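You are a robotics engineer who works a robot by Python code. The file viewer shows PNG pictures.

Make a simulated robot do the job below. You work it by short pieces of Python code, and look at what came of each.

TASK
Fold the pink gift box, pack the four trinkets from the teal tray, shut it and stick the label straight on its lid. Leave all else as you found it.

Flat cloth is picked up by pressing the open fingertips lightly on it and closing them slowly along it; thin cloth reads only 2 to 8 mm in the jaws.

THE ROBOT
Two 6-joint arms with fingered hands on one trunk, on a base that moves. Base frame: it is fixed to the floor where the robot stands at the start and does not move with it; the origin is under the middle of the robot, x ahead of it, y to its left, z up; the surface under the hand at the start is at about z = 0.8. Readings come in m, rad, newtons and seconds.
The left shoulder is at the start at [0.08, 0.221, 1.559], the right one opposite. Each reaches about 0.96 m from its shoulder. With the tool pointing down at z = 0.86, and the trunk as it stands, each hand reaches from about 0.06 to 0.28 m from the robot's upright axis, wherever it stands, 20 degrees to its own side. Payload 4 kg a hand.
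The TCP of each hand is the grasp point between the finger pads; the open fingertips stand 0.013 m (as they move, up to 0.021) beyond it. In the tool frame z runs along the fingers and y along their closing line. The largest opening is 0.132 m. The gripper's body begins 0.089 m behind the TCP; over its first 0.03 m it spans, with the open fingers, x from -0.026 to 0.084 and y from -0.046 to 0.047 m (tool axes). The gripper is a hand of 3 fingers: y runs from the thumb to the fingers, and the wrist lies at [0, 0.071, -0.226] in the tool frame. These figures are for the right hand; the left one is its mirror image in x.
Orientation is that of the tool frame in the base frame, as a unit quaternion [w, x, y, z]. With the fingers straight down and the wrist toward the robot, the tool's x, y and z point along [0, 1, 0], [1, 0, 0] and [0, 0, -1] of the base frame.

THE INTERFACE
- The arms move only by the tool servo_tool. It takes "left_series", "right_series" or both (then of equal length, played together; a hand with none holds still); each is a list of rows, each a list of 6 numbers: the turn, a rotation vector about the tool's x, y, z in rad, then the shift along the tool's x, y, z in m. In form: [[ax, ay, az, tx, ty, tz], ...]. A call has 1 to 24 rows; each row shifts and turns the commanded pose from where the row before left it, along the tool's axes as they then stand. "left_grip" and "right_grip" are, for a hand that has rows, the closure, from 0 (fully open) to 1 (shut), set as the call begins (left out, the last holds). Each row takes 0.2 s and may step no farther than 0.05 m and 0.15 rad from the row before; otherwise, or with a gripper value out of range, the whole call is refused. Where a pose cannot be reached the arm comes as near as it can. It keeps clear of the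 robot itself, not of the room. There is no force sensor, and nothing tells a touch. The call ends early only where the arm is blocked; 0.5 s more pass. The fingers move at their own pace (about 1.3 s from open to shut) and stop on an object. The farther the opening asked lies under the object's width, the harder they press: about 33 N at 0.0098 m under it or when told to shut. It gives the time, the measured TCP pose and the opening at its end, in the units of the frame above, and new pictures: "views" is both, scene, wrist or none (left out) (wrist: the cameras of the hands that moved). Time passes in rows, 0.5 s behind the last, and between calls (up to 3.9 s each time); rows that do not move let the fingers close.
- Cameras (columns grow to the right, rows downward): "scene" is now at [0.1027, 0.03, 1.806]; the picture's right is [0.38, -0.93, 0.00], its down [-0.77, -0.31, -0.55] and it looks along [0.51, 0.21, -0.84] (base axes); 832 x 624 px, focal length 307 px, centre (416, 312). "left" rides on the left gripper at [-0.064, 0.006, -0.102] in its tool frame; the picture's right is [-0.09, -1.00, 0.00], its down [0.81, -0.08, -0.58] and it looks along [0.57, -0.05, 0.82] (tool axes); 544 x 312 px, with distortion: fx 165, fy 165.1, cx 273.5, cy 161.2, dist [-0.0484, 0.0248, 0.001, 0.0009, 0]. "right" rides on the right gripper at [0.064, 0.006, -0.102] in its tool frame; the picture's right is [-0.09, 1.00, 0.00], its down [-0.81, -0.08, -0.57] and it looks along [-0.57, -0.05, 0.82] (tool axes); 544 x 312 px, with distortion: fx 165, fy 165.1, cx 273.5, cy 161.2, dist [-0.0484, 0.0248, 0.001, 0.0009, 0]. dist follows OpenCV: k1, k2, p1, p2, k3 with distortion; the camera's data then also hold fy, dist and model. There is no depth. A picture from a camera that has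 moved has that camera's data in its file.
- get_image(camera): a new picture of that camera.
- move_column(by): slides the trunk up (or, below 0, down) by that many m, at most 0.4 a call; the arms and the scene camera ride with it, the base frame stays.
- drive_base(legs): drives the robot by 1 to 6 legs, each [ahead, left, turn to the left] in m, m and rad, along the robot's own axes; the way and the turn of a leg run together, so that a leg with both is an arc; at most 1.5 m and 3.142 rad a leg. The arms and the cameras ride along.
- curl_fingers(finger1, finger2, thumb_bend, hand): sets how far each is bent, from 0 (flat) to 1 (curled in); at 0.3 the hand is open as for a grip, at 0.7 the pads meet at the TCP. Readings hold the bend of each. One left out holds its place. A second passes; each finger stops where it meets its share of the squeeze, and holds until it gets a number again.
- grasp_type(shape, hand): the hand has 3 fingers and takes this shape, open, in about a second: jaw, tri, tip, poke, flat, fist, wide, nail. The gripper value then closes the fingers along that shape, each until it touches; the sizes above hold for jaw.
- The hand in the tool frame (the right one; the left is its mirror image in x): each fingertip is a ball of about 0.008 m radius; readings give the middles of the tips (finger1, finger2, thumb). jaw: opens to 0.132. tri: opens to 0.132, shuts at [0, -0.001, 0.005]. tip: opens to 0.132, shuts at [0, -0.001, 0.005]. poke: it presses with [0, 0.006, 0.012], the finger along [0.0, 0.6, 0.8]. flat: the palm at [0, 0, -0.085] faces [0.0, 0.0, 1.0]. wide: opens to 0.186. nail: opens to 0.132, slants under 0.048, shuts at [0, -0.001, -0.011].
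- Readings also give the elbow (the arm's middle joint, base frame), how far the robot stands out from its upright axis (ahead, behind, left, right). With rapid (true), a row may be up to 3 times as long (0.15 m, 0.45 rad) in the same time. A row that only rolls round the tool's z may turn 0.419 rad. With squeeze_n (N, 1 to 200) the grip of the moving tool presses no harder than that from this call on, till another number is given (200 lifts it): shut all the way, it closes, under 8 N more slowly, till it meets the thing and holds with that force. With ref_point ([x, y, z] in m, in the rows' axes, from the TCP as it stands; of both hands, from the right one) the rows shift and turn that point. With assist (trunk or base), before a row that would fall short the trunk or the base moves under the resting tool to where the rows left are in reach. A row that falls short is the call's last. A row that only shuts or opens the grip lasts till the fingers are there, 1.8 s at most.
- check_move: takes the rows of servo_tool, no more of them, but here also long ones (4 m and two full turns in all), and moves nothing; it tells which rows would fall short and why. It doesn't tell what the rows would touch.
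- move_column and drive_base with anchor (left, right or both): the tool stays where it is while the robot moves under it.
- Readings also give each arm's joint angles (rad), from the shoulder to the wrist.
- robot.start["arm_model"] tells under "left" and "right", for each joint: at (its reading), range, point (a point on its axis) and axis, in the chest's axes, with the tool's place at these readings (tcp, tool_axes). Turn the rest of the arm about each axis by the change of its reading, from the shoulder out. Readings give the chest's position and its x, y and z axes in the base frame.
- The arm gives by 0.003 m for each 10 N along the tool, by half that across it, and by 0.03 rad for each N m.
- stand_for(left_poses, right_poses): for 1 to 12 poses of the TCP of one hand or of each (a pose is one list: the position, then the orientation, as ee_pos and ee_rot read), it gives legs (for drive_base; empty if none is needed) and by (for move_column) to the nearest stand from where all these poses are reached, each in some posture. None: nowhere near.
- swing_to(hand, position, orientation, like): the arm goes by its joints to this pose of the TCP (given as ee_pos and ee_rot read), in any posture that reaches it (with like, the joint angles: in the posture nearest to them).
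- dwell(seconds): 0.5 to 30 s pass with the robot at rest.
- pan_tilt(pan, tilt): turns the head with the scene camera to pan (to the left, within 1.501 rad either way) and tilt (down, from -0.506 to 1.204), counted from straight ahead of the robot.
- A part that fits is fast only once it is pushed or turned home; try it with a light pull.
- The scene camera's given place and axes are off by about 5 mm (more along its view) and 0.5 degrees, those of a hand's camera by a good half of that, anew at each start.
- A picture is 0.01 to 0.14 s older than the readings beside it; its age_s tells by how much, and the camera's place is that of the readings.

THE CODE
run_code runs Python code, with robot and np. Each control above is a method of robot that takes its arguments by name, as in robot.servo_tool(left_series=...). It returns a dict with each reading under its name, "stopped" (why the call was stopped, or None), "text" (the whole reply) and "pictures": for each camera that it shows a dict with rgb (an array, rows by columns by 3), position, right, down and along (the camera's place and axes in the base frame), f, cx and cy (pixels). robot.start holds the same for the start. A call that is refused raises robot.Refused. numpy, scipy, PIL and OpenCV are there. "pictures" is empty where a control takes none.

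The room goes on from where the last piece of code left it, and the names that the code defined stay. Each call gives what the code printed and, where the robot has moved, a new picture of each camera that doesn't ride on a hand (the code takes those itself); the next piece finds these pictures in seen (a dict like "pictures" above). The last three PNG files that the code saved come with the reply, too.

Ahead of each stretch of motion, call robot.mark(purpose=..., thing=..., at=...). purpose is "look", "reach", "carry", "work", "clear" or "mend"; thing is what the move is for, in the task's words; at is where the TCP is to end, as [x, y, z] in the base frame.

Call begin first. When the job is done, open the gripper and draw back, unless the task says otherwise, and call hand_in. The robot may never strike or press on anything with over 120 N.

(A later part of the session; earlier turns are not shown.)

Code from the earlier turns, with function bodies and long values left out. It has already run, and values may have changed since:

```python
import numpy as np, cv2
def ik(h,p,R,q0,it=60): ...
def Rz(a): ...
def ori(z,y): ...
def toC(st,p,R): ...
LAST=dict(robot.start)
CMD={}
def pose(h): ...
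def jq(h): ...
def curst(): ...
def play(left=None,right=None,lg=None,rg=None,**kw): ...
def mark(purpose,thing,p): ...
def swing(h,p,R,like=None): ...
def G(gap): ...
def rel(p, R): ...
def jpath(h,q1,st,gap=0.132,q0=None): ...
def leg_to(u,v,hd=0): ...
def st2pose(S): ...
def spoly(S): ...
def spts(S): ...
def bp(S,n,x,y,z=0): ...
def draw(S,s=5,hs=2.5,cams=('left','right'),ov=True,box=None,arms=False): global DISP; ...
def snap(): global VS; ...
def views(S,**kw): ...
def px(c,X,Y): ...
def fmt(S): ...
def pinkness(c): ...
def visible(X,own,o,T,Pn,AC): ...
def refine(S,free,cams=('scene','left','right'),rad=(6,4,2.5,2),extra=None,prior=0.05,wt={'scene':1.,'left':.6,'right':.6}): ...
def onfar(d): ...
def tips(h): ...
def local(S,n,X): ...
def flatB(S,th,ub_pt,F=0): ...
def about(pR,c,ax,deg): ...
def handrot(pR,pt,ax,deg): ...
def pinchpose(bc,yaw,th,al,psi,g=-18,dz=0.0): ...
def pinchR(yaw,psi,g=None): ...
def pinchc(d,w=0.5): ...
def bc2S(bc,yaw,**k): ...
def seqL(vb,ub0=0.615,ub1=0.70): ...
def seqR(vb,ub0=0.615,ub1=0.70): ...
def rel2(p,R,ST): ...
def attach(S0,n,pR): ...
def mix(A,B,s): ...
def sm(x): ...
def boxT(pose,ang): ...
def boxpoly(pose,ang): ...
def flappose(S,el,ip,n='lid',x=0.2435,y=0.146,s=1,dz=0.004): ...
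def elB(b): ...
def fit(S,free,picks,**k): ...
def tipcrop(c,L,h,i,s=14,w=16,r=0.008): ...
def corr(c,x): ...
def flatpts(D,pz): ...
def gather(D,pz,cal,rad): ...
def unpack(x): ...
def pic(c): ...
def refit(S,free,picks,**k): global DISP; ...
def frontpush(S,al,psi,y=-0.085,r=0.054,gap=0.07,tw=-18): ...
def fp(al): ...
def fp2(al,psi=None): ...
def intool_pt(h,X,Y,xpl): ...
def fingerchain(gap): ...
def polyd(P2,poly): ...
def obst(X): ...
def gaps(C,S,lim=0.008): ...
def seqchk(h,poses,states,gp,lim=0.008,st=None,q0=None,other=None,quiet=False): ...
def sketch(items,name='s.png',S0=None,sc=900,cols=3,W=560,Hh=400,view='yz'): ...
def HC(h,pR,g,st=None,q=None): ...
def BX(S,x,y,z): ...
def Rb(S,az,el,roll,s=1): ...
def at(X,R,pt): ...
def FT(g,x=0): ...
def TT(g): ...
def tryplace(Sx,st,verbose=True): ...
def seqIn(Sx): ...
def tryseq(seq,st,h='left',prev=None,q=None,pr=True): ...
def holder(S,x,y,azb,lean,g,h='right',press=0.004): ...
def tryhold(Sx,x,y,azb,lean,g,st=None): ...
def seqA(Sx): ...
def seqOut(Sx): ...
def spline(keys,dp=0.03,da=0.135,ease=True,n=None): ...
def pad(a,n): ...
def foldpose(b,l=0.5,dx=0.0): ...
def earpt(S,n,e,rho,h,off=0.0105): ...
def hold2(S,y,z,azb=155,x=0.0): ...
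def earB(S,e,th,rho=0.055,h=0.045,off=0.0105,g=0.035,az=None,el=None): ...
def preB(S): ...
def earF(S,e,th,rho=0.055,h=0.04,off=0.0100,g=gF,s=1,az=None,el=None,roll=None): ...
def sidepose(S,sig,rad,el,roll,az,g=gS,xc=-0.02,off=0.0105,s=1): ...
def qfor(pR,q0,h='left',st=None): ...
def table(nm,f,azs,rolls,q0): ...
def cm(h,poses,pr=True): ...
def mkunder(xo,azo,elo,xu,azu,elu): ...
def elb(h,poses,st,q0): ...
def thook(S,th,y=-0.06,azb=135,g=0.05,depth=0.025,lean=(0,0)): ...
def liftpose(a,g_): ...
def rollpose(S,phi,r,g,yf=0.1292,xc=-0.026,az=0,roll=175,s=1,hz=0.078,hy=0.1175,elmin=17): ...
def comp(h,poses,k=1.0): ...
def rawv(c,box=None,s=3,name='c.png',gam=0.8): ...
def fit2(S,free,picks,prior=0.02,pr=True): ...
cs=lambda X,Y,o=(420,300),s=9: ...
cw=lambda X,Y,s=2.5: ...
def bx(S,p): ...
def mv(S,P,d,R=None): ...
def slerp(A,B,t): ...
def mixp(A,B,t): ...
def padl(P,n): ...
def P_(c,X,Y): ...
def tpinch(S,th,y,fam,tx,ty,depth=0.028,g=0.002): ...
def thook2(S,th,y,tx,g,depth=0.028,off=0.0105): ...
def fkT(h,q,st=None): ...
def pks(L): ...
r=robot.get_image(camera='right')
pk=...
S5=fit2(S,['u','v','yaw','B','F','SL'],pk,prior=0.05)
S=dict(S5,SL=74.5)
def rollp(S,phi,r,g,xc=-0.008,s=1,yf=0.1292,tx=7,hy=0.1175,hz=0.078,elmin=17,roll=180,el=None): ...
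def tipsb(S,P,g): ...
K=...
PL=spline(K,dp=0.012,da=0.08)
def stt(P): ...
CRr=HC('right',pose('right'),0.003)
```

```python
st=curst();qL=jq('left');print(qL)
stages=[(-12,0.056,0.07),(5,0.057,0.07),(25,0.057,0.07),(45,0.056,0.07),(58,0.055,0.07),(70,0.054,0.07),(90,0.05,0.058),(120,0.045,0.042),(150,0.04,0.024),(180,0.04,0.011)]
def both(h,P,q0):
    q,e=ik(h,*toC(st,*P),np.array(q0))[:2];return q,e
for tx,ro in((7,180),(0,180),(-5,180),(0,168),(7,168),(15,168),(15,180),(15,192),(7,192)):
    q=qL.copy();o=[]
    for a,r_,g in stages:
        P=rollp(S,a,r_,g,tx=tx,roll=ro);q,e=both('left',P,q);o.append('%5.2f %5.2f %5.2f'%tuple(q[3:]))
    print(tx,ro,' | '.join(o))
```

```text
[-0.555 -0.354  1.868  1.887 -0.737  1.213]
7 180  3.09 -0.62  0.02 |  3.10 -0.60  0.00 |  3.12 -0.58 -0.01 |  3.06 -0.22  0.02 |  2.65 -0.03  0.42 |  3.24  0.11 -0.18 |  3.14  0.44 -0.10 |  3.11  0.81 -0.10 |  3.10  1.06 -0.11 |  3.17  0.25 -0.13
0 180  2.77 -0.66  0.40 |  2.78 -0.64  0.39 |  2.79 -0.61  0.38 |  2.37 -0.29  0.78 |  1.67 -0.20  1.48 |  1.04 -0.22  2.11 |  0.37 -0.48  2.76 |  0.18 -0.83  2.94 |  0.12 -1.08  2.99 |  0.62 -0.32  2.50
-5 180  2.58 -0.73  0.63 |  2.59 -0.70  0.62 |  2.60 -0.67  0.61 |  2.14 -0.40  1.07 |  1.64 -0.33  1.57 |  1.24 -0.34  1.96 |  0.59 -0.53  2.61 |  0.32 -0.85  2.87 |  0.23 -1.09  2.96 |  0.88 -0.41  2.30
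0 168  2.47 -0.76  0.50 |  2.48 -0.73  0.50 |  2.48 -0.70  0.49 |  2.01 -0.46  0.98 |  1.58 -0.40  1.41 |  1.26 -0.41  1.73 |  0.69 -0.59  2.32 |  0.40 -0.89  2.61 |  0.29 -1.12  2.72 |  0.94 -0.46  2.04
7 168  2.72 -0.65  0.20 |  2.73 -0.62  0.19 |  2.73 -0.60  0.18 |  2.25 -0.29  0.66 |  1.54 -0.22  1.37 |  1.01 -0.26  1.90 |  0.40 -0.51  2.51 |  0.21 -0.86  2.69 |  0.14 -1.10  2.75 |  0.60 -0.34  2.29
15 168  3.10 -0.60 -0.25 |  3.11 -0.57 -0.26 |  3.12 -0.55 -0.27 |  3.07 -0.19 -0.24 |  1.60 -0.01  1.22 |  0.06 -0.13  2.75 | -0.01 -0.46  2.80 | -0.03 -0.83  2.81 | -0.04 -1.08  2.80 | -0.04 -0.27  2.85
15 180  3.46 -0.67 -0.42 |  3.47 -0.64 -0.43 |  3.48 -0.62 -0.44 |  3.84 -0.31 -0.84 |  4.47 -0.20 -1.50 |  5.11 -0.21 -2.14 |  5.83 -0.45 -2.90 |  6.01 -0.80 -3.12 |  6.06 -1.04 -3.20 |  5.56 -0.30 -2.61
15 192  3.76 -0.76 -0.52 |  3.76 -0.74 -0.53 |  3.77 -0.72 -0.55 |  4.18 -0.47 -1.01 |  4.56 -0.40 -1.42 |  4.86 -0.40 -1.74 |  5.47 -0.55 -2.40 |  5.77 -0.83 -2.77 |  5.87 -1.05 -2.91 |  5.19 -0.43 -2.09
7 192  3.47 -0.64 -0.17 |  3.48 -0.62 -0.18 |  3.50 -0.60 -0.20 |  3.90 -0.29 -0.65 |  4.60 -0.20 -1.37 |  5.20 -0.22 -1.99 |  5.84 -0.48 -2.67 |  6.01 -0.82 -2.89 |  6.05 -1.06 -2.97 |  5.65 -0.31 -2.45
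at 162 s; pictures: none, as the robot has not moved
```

```python
K=[CMD['left']]+[rollp(S,a,r_,0.07,xc=x,roll=168,tx=t,yf=0.1305) for a,r_,x,t in ((-12,0.056,-0.005,0),(5,0.057,-0.009,0),(25,0.057,-0.012,0),(45,0.056,-0.013,1),(58,0.055,-0.013,2),(70,0.054,-0.013,3))]
for k in K: print(tipsb(S,k,0.07))
PL=spline(K,dp=0.012,da=0.07)
seqchk('left',PL,[stt(P) for P in PL],[0.07]*len(PL),0.010,other=CRr)
print(len(PL));ok=cm('left',PL)
```

```text
[array([0.0035, 0.2112, 0.0505]), array([0.027 , 0.2065, 0.0523]), array([0.0011, 0.1675, 0.1267])]
[array([0.0014, 0.1641, 0.0465]), array([0.0248, 0.1626, 0.0513]), array([-0.005 ,  0.1394,  0.1306])]
[array([-0.0026,  0.1476,  0.0516]), array([0.0208, 0.1462, 0.0564]), array([-0.009 ,  0.123 ,  0.1357])]
[array([-0.0056,  0.1297,  0.0507]), array([0.0178, 0.1282, 0.0554]), array([-0.012 ,  0.1029,  0.1341])]
[array([-0.0066,  0.13  ,  0.0497]), array([0.0168, 0.1278, 0.0542]), array([-0.013 ,  0.0853,  0.125 ])]
[array([-0.0066,  0.1303,  0.047 ]), array([0.0168, 0.1278, 0.0514]), array([-0.013 ,  0.0764,  0.1161])]
[array([-0.0066,  0.1304,  0.0426]), array([0.0168, 0.1279, 0.047 ]), array([-0.013 ,  0.0703,  0.1063])]
left 15 rows; ikerr 0.0001 margin [1.03 0.81 0.73 0.38 1.25 1.11] max step 0.30 other (np.float64(0.064), 'body', 'elbow', 14) q end [-0.83 -0.14  1.8   1.07 -0.35  1.89]
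    ('th2', 'IL') rows 0-14 min -3.8 mm at 14
    ('f12', 'eBL') rows 6-14 min -2.0 mm at 8
    ('f12', 'SL') rows 6-14 min -3.3 mm at 8
    ('f22', 'eFL') rows 7-14 min 5.1 mm at 14
    ('f22', 'eBL') rows 7-14 min 7.7 mm at 8
    ('f22', 'SL') rows 7-14 min -1.5 mm at 8
15
   CM: every row is in reach
at 162 s; pictures: scene
```

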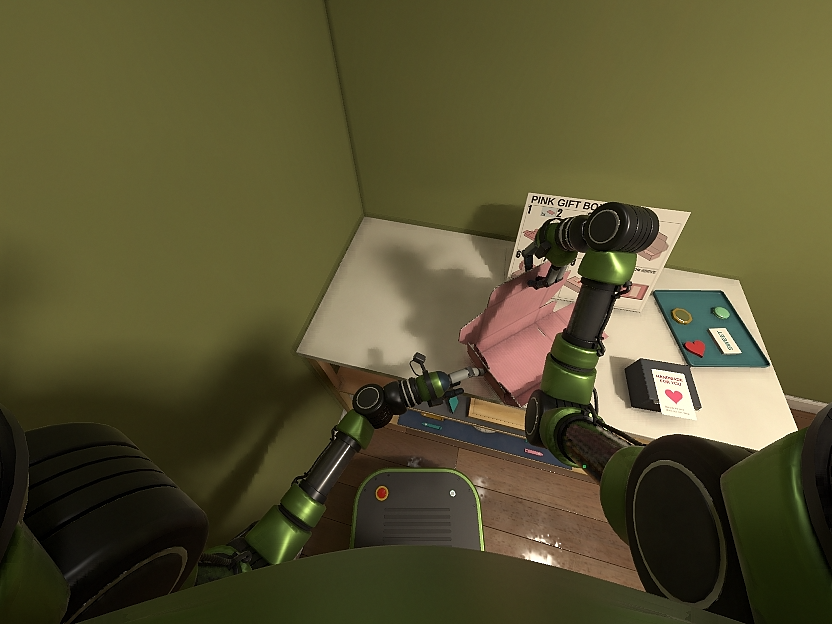

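```python
def moved(S,piv,dyaw,d):
    """box state turned about table point piv by dyaw and shifted by d (table frame)"""
    c=np.array([S['u'],S['v'],0]);pv=np.array([piv[0],piv[1],0]);c2=pv+Rz(dyaw)@(c-pv)+np.array([d[0],d[1],0])
    return dict(S,u=c2[0],v=c2[1],yaw=S['yaw']+dyaw)
dv=Rz(S['yaw']-3)@np.array([0,0.03,0])
Sn=moved(S,CMD['right'][0],-6,dv);print(Sn['u'],Sn['v'],Sn['yaw'], bp(Sn,'IR',0.0722,-0.2747),bp(S,'IR',0.0722,-0.2747))
PRe=(CMD['right'][0]+dv+Rz(Sn['yaw'])@np.array([-0.004,0,0]),Rz(-6)@CMD['right'][1])
PLe=rollp(Sn,5,0.057,0.07,xc=-0.008,roll=168,tx=0,yf=0.133)
print(tipsb(Sn,CMD['left'],0.07),tipsb(Sn,PLe,0.07), PLe[0]-CMD['left'][0])
w=[0,0.08,0.24,0.44,0.64,0.82,0.94,1]
PR=[mixp(CMD['right'],PRe,t) for t in w];PL=[mixp(CMD['left'],PLe,t) for t in w]
seqchk('right',PR,[Sn]*len(PR),[0.003]*len(PR),-1,other=HC('left',PLe,0.07))
if cm('left',PL) and cm('right',PR):
    mark('work','pink gift box: stand the left side wall up',PLe[0])
    r=play(left=PL,right=PR,rg=1.0,squeeze_n=30)
    S=dict(Sn,SL=90,IL=5,B=87,eBL=88,eFL=88);snap();views(S)
```

```text
0.6588513237326997 0.2820983382814988 37.90176196183947 [0.8846 0.1097 0.803 ] [0.9257 0.1028 0.803 ]
[array([-0.0186,  0.1706,  0.0505]), array([0.0052, 0.1684, 0.0523]), array([-0.0164,  0.1269,  0.1267])] [array([-0.0016,  0.1476,  0.0516]), array([0.0218, 0.1462, 0.0564]), array([-0.008 ,  0.123 ,  0.1357])] [ 0.0178 -0.0026  0.0048]
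right 8 rows; ikerr 0.0001 margin [1.64 1.44 0.33 2.32 0.2  0.2 ] max step 0.02 other (np.float64(0.112), 'elbow', 'th1', 3) q end [ 0.15  0.29  2.23  0.42 -1.79  2.8 ]
   CM: every row is in reach
   CM: every row is in reach
left p [0.5724 0.3926 0.8978] err mm [-1.8 -0.2 -0.9] deg [-0.1 -0.1 -0. ] gap 0.0701 q [-0.54 -0.3   1.68  2.24 -0.94  0.76]
right p [0.7413 0.3212 1.0616] err mm [ 0.1  0.7 -0.3] deg [-0.3  0.2  0.5] gap 0.0009 q [ 0.16  0.29  2.25  0.43 -1.81  2.8 ]
at 165 s; pictures: scene, a.png, b.png
```

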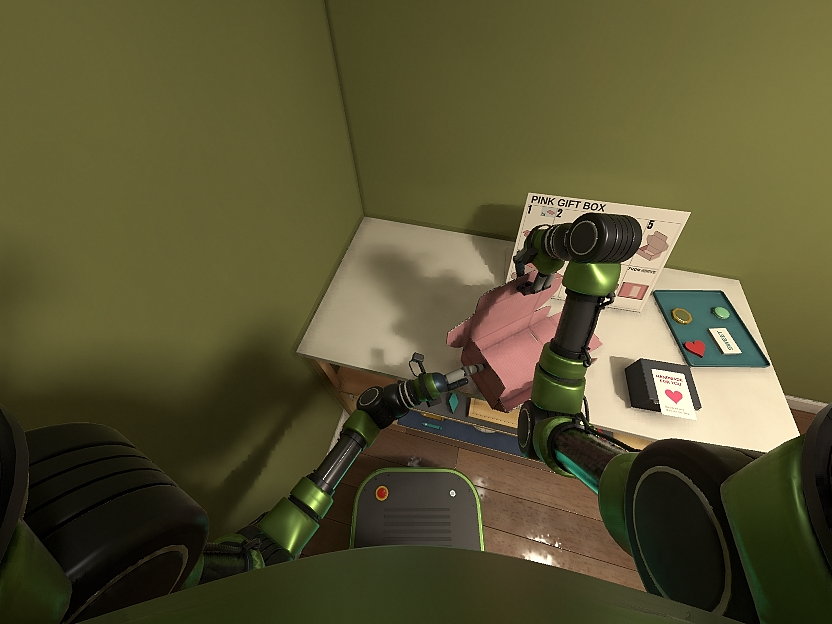

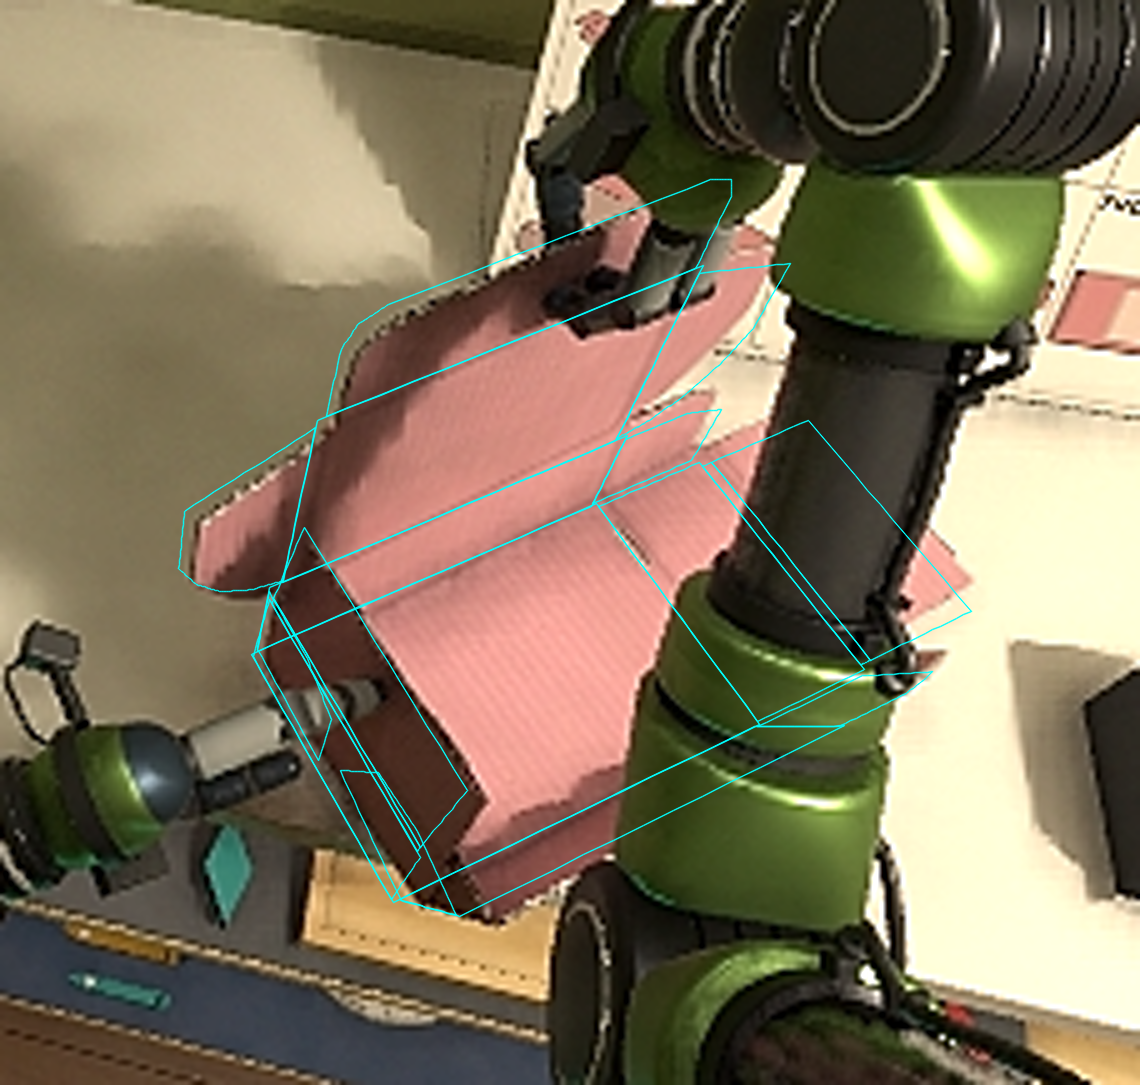

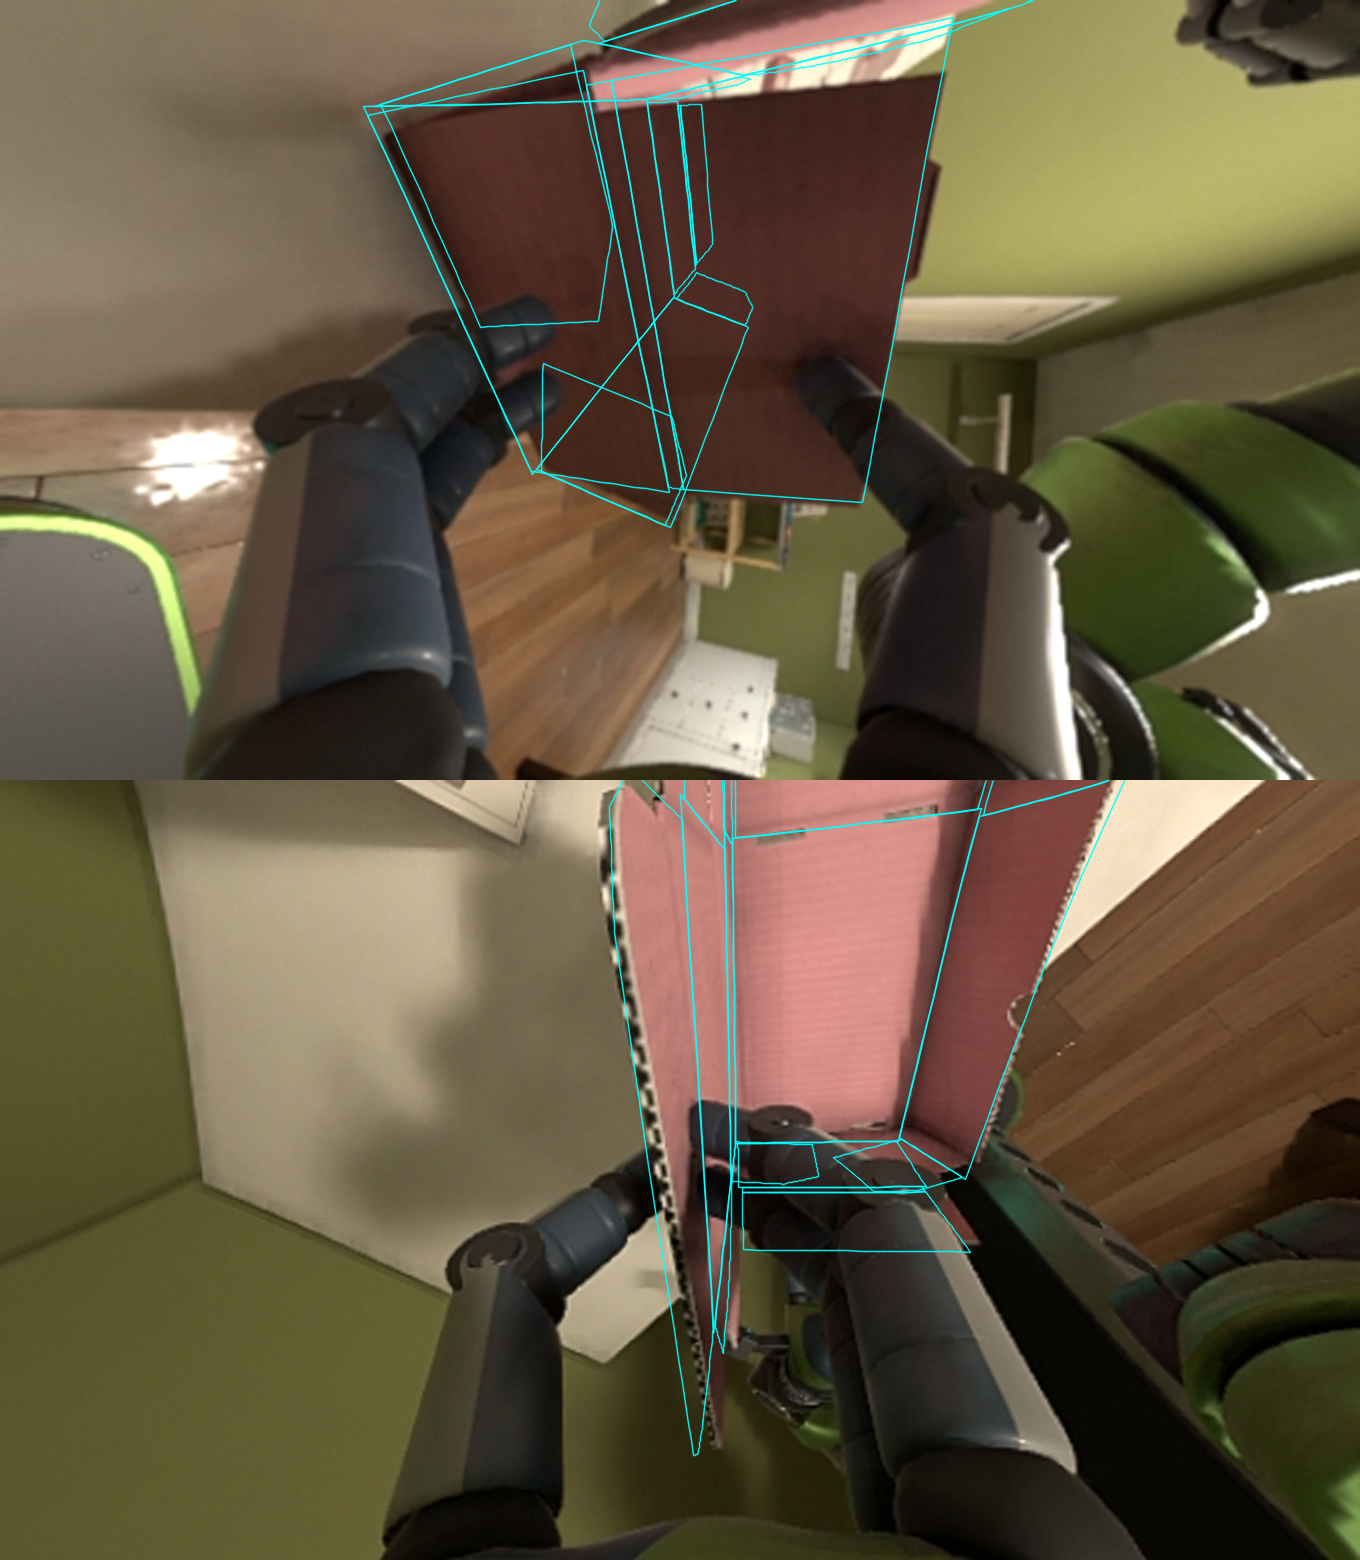

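```python
pk=pks([('scene','IR',(-0.0722,-0.2747),972,580),('scene','dL',(0.2717,0.1736),198,522),('scene','F',(-0.1527,0.1151),494,922),('scene','eFR',(-0.1357,-0.1881),947,651),
('scene','base',('e',(0.0772,-0.1),(0.0772,0.1)),400,600),('scene','base',('e',(-0.0772,-0.1),(-0.0772,0.1)),520,842),('scene','base',(0.0772,-0.1187),602,497),
('scene','T',('e',(0.3724,-0.08),(0.3724,0.08)),450,295),('scene','IL',(-0.0722,0.2747),488,800),('scene','IL',(0.0722,0.2747),303,541),
('right','base',(0.0772,-0.1187),740,828),('right','F',('e',(-0.1527,-0.1),(-0.1527,0.1)),1063,910),('right','base',(-0.0772,0.1187),897,1128),('right','IL',(-0.0722,0.2747),979,1243),('right','dL',(0.2717,0.1736),738,1345),
('left','IL',(0.0722,0.2747,-0.002),944,73),('left','base',(0.0752,0.1207,-0.002),388,133),('left','IL',(-0.0722,0.2747,-0.002),860,506),('left','tL',(0.0722,0.1937,-0.002),597,111),('left','F',(-0.1527,0.1151),670,522)])
S6=fit2(S,['u','v','yaw','B','F','SL','IL'],pk,prior=0.05)
S7=fit2(S6,['u','v','yaw','B','F','SL','IL','roll','pitch','z'],pk,prior=0.1)
views(S7)
```

```text
{'u': 0.6621, 'v': 0.2738, 'yaw': 39.9353, 'B': 87.2894, 'F': 66.4164, 'SL': 89.1646, 'IL': 2.4894} res [ 0.9  2.7  1.3  0.2 -0.8 -0.4 -0.3  1.4 -0.9  1.4  0.   0.2 -0.2 -0.3 -0.4  1.8 -0.8 -4.2 -0.3  2.6  4.5  0.7  2.2  1.  -0.5  1.5  1.1 -4.6 -1.   3.3  0.2
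 -0.   0.2  2.4  3.5 -1.8]
{'u': 0.6634, 'v': 0.2743, 'yaw': 39.6892, 'B': 86.7315, 'F': 66.478, 'SL': 89.5059, 'IL': 2.2193, 'roll': -0.5493, 'pitch': -1.0582, 'z': 0.8027} res [ 1.1  2.5  0.9  0.4 -1.5 -0.1 -0.4  1.6 -1.4  0.9  0.3 -0.5  0.  -0.7  0.6  2.  -0.4 -4.7 -1.1  1.8  3.3  0.1  1.9  0.1 -0.6  1.6  0.3 -1.9 -1.5  0.4 -2.7
  0.8  0.2  1.5  0.9 -2.1]
at 165 s; pictures: a.png, b.png
```

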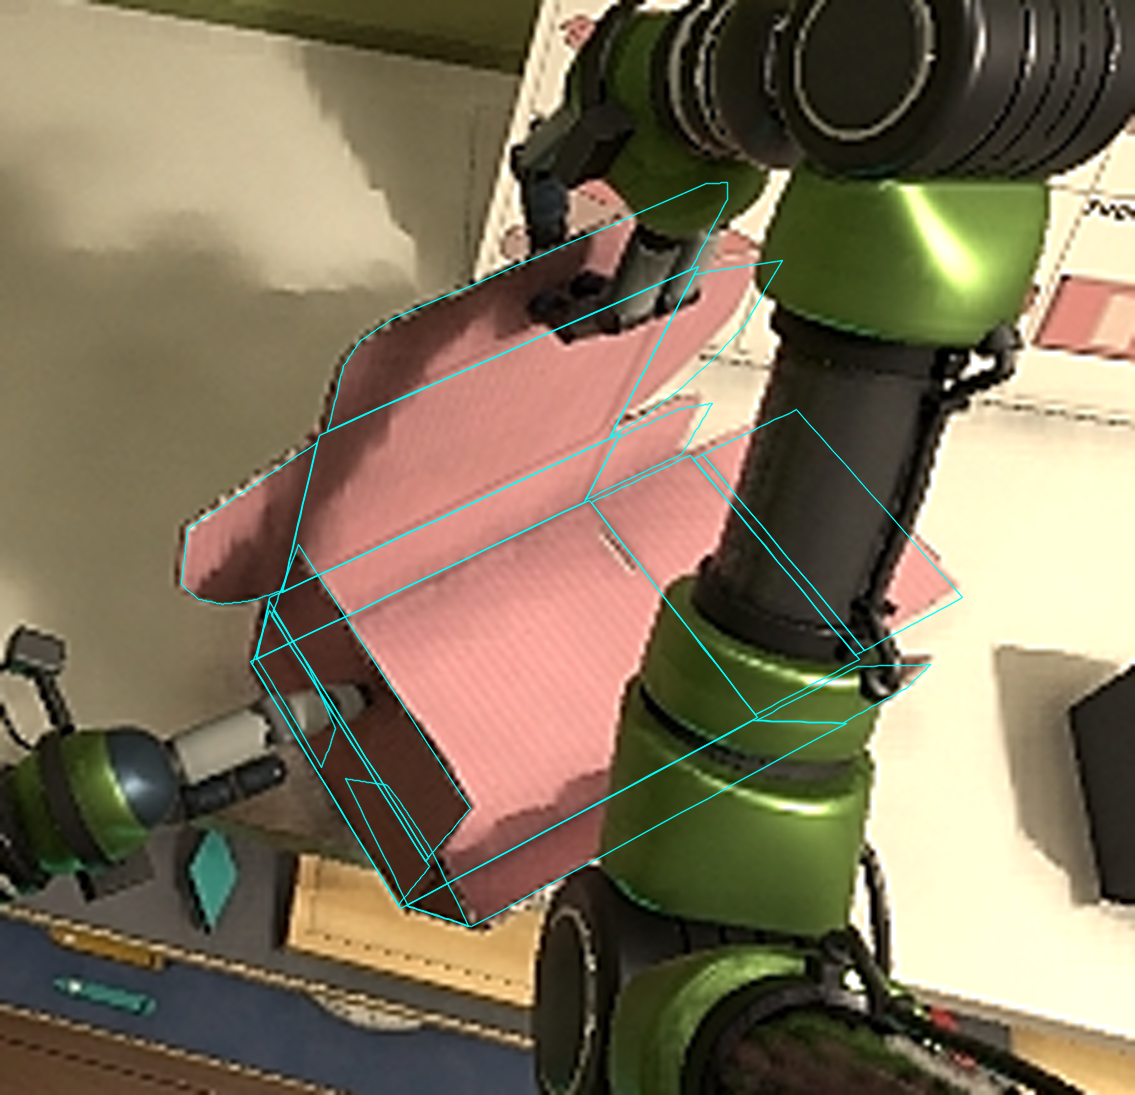

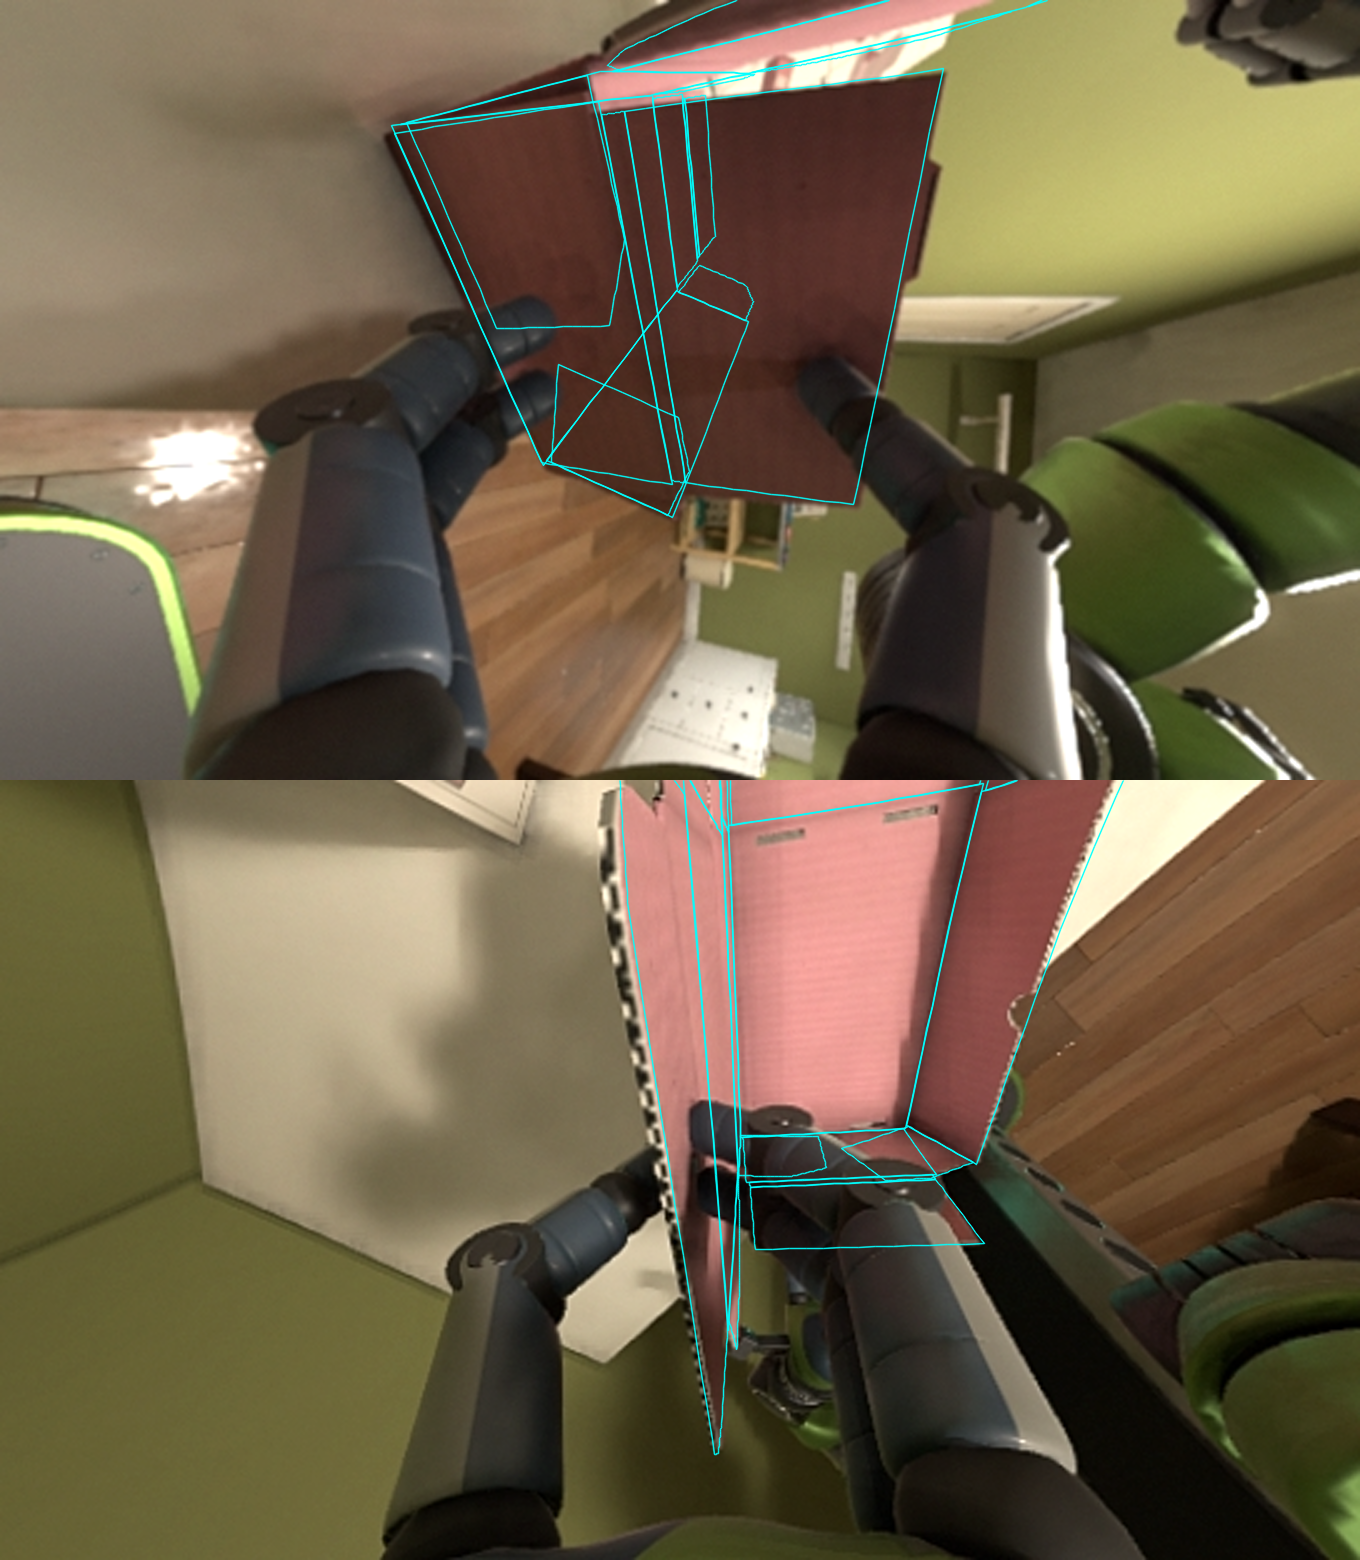

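```python
S=dict(S6,u=0.6627,v=0.274,yaw=39.8,B=87)
print(tipsb(S,pose('left'),0.07))
K=[CMD['left']]+[rollp(S,a,r_,0.07,xc=x,roll=168,tx=t,yf=0.1325) for a,r_,x,t in ((22,0.057,-0.008,0),(45,0.056,-0.010,1),(58,0.055,-0.011,2),(70,0.054,-0.011,3))]
PL=comp('left',spline(K,dp=0.010,da=0.06))
CRr=HC('right',pose('right'),0.003)
seqchk('left',PL,[stt(P) for P in PL],[0.07]*len(PL),0.010,other=CRr)
if cm('left',PL):
    mark('work','pink gift box: roll the left inner wall over',PL[-1][0])
    r=play(left=PL)
    snap();views(dict(S,SL=90,tL=20,IL=50))
```

```text
[array([0.004 , 0.1572, 0.0507]), array([0.0274, 0.155 , 0.0555]), array([-0.0032,  0.133 ,  0.1348])]
left 12 rows; ikerr 0.0001 margin [1.14 0.87 0.69 0.57 1.08 1.18] max step 0.17 other (np.float64(0.084), 'body', 'elbow', 11) q end [-0.73 -0.19  1.88  1.14 -0.53  1.82]
    ('th2', 'IL') rows 0-11 min -3.6 mm at 11
    ('f12', 'SL') rows 1-11 min -2.5 mm at 3
    ('f12', 'eBL') rows 2-11 min -0.9 mm at 3
    ('f22', 'eBL') rows 2-11 min 3.4 mm at 3
    ('f22', 'SL') rows 2-11 min -0.9 mm at 3
    ('cam', 'dL') rows 8-11 min 4.4 mm at 10
    ('f22', 'eFL') rows 10-11 min 9.1 mm at 11
   CM: every row is in reach
left p [0.5929 0.3556 0.8839] err mm [-3.2  2.7  0.6] deg [ 0.  -0.5 -0. ] gap 0.0716 q [-0.74 -0.21  1.89  1.13 -0.51  1.82]
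right p [0.7413 0.3215 1.0616] err mm [ 0.   1.  -0.3] deg [-0.3  0.2  0.5] gap 0.001 q [ 0.16  0.29  2.25  0.43 -1.81  2.8 ]
at 168 s; pictures: scene, a.png, b.png
```

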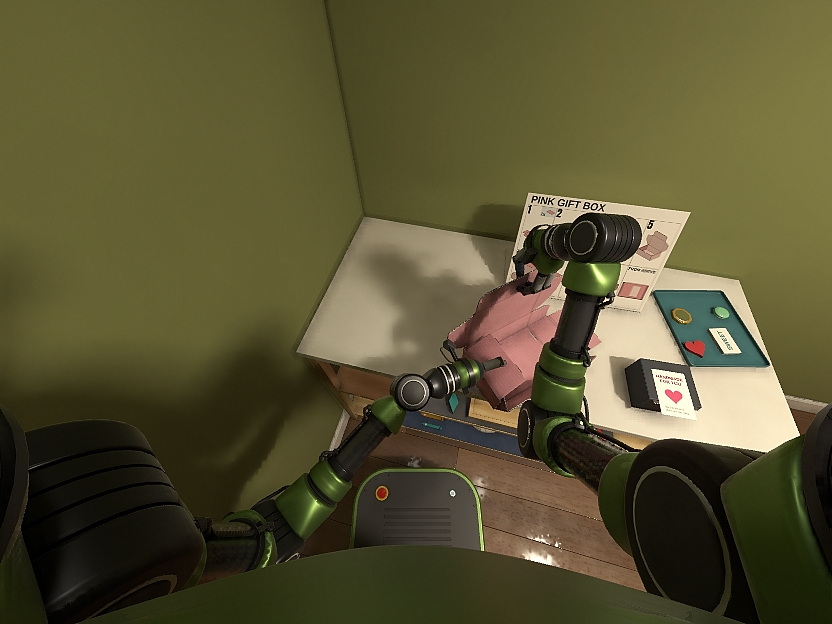

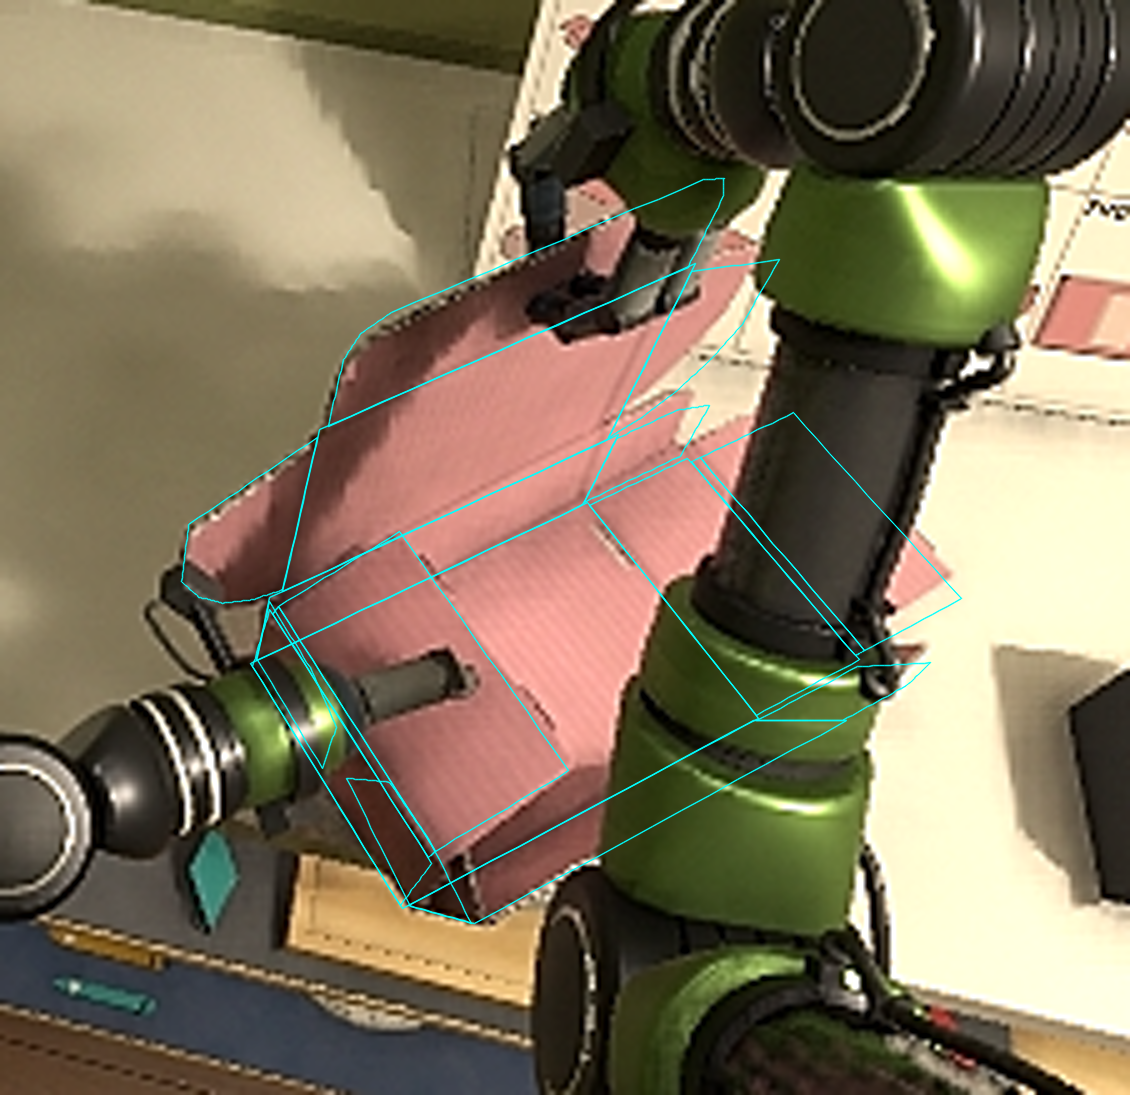

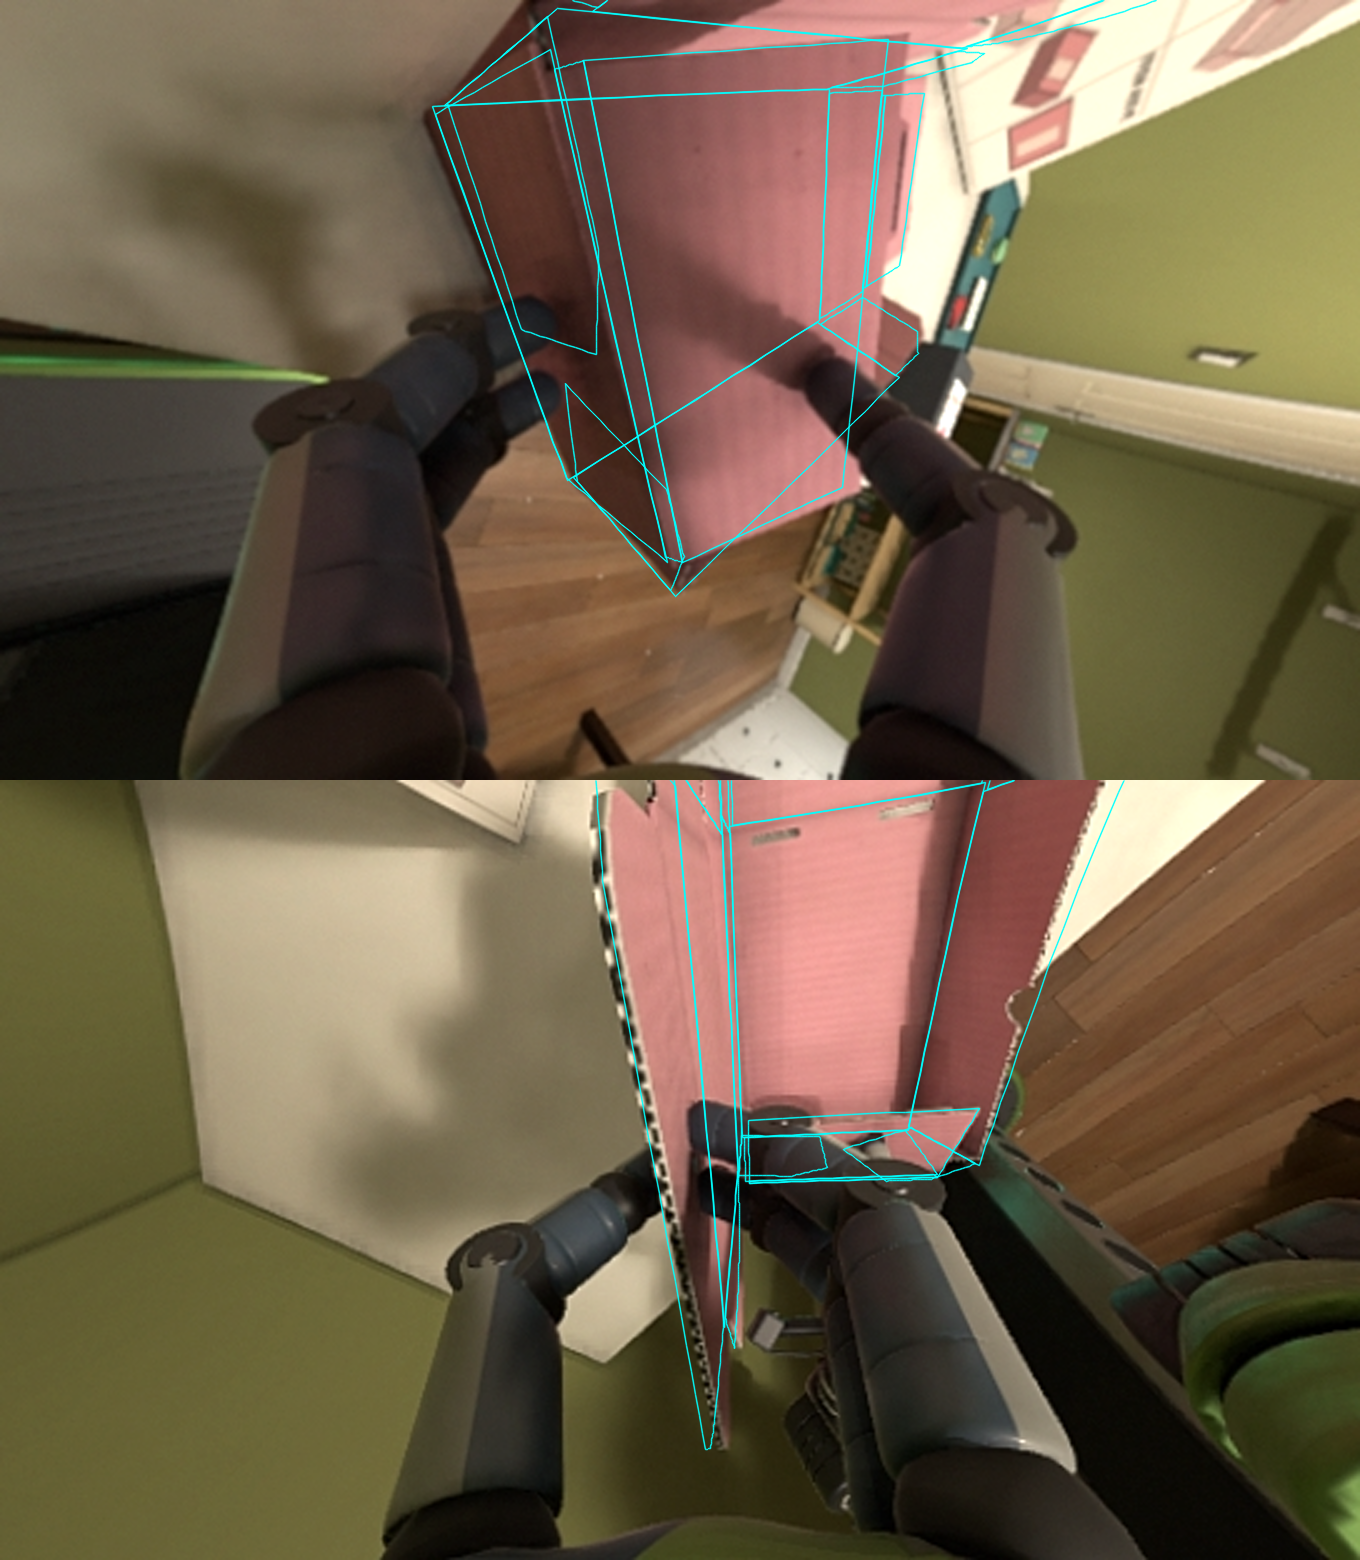

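```python
pk=pks([('scene','IR',(-0.0722,-0.2747),950,573),('scene','dL',(0.2717,0.1736),188,530),('scene','F',(-0.1527,0.1151),481,919),('scene','eFR',(-0.1357,-0.1881),924,646),
('scene','base',('e',(0.0772,-0.1),(0.0772,0.1)),500,540),('scene','base',(0.0772,-0.1187),585,497),
('scene','T',('e',(0.3724,-0.08),(0.3724,0.08)),450,294),('scene','IL',(-0.0722,0.2747),572,763),
('right','base',(0.0772,-0.1187),735,826),('right','F',('e',(-0.1527,-0.1),(-0.1527,0.1)),1055,910),('right','IL',(-0.0722,0.2747),981,1107),('right','dL',(0.2717,0.1736),741,1347),
('left','IL',(0.0722,0.2747,-0.002),909,34),('left','base',(0.0752,0.1207,-0.002),426,120),('left','IL',(-0.0722,0.2747,-0.002),860,492),('left','tL',(0.0722,0.1937,-0.002),550,70),('left','F',(-0.1527,0.1151),678,596),('left','SL',(-0.0752,0.1937,-0.002),668,568)])
S6=fit2(dict(S,SL=90,tL=20,IL=45),['u','v','yaw','B','F','SL','tL','IL'],pk,prior=0.05)
rawv('scene',(470,355,540,425),14,'c.png',0.7)
rawv('left',(200,150,370,260),7,'d.png',0.6)
rawv('left',(150,0,320,100),7,'e.png',0.6)
```

```text
{'u': 0.6634, 'v': 0.2742, 'yaw': 40.6225, 'B': 87.6206, 'F': 69.7371, 'SL': 90.3674, 'tL': 34.3029, 'IL': 31.6218} res [ 1.4  3.6  0.5  0.3 -1.5 -0.9  0.1  0.8  0.2 -0.3  0.5  0.   0.3  0.7 -3.7  0.7  2.1  0.7  0.4 -0.4  0.7  0.4 -1.  -0.4 -0.2 -1.9 -0.4 -0.1  1.7  0.6 -2.1
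 -0.5 -1.8]
at 168 s; pictures: c.png, d.png, e.png
```

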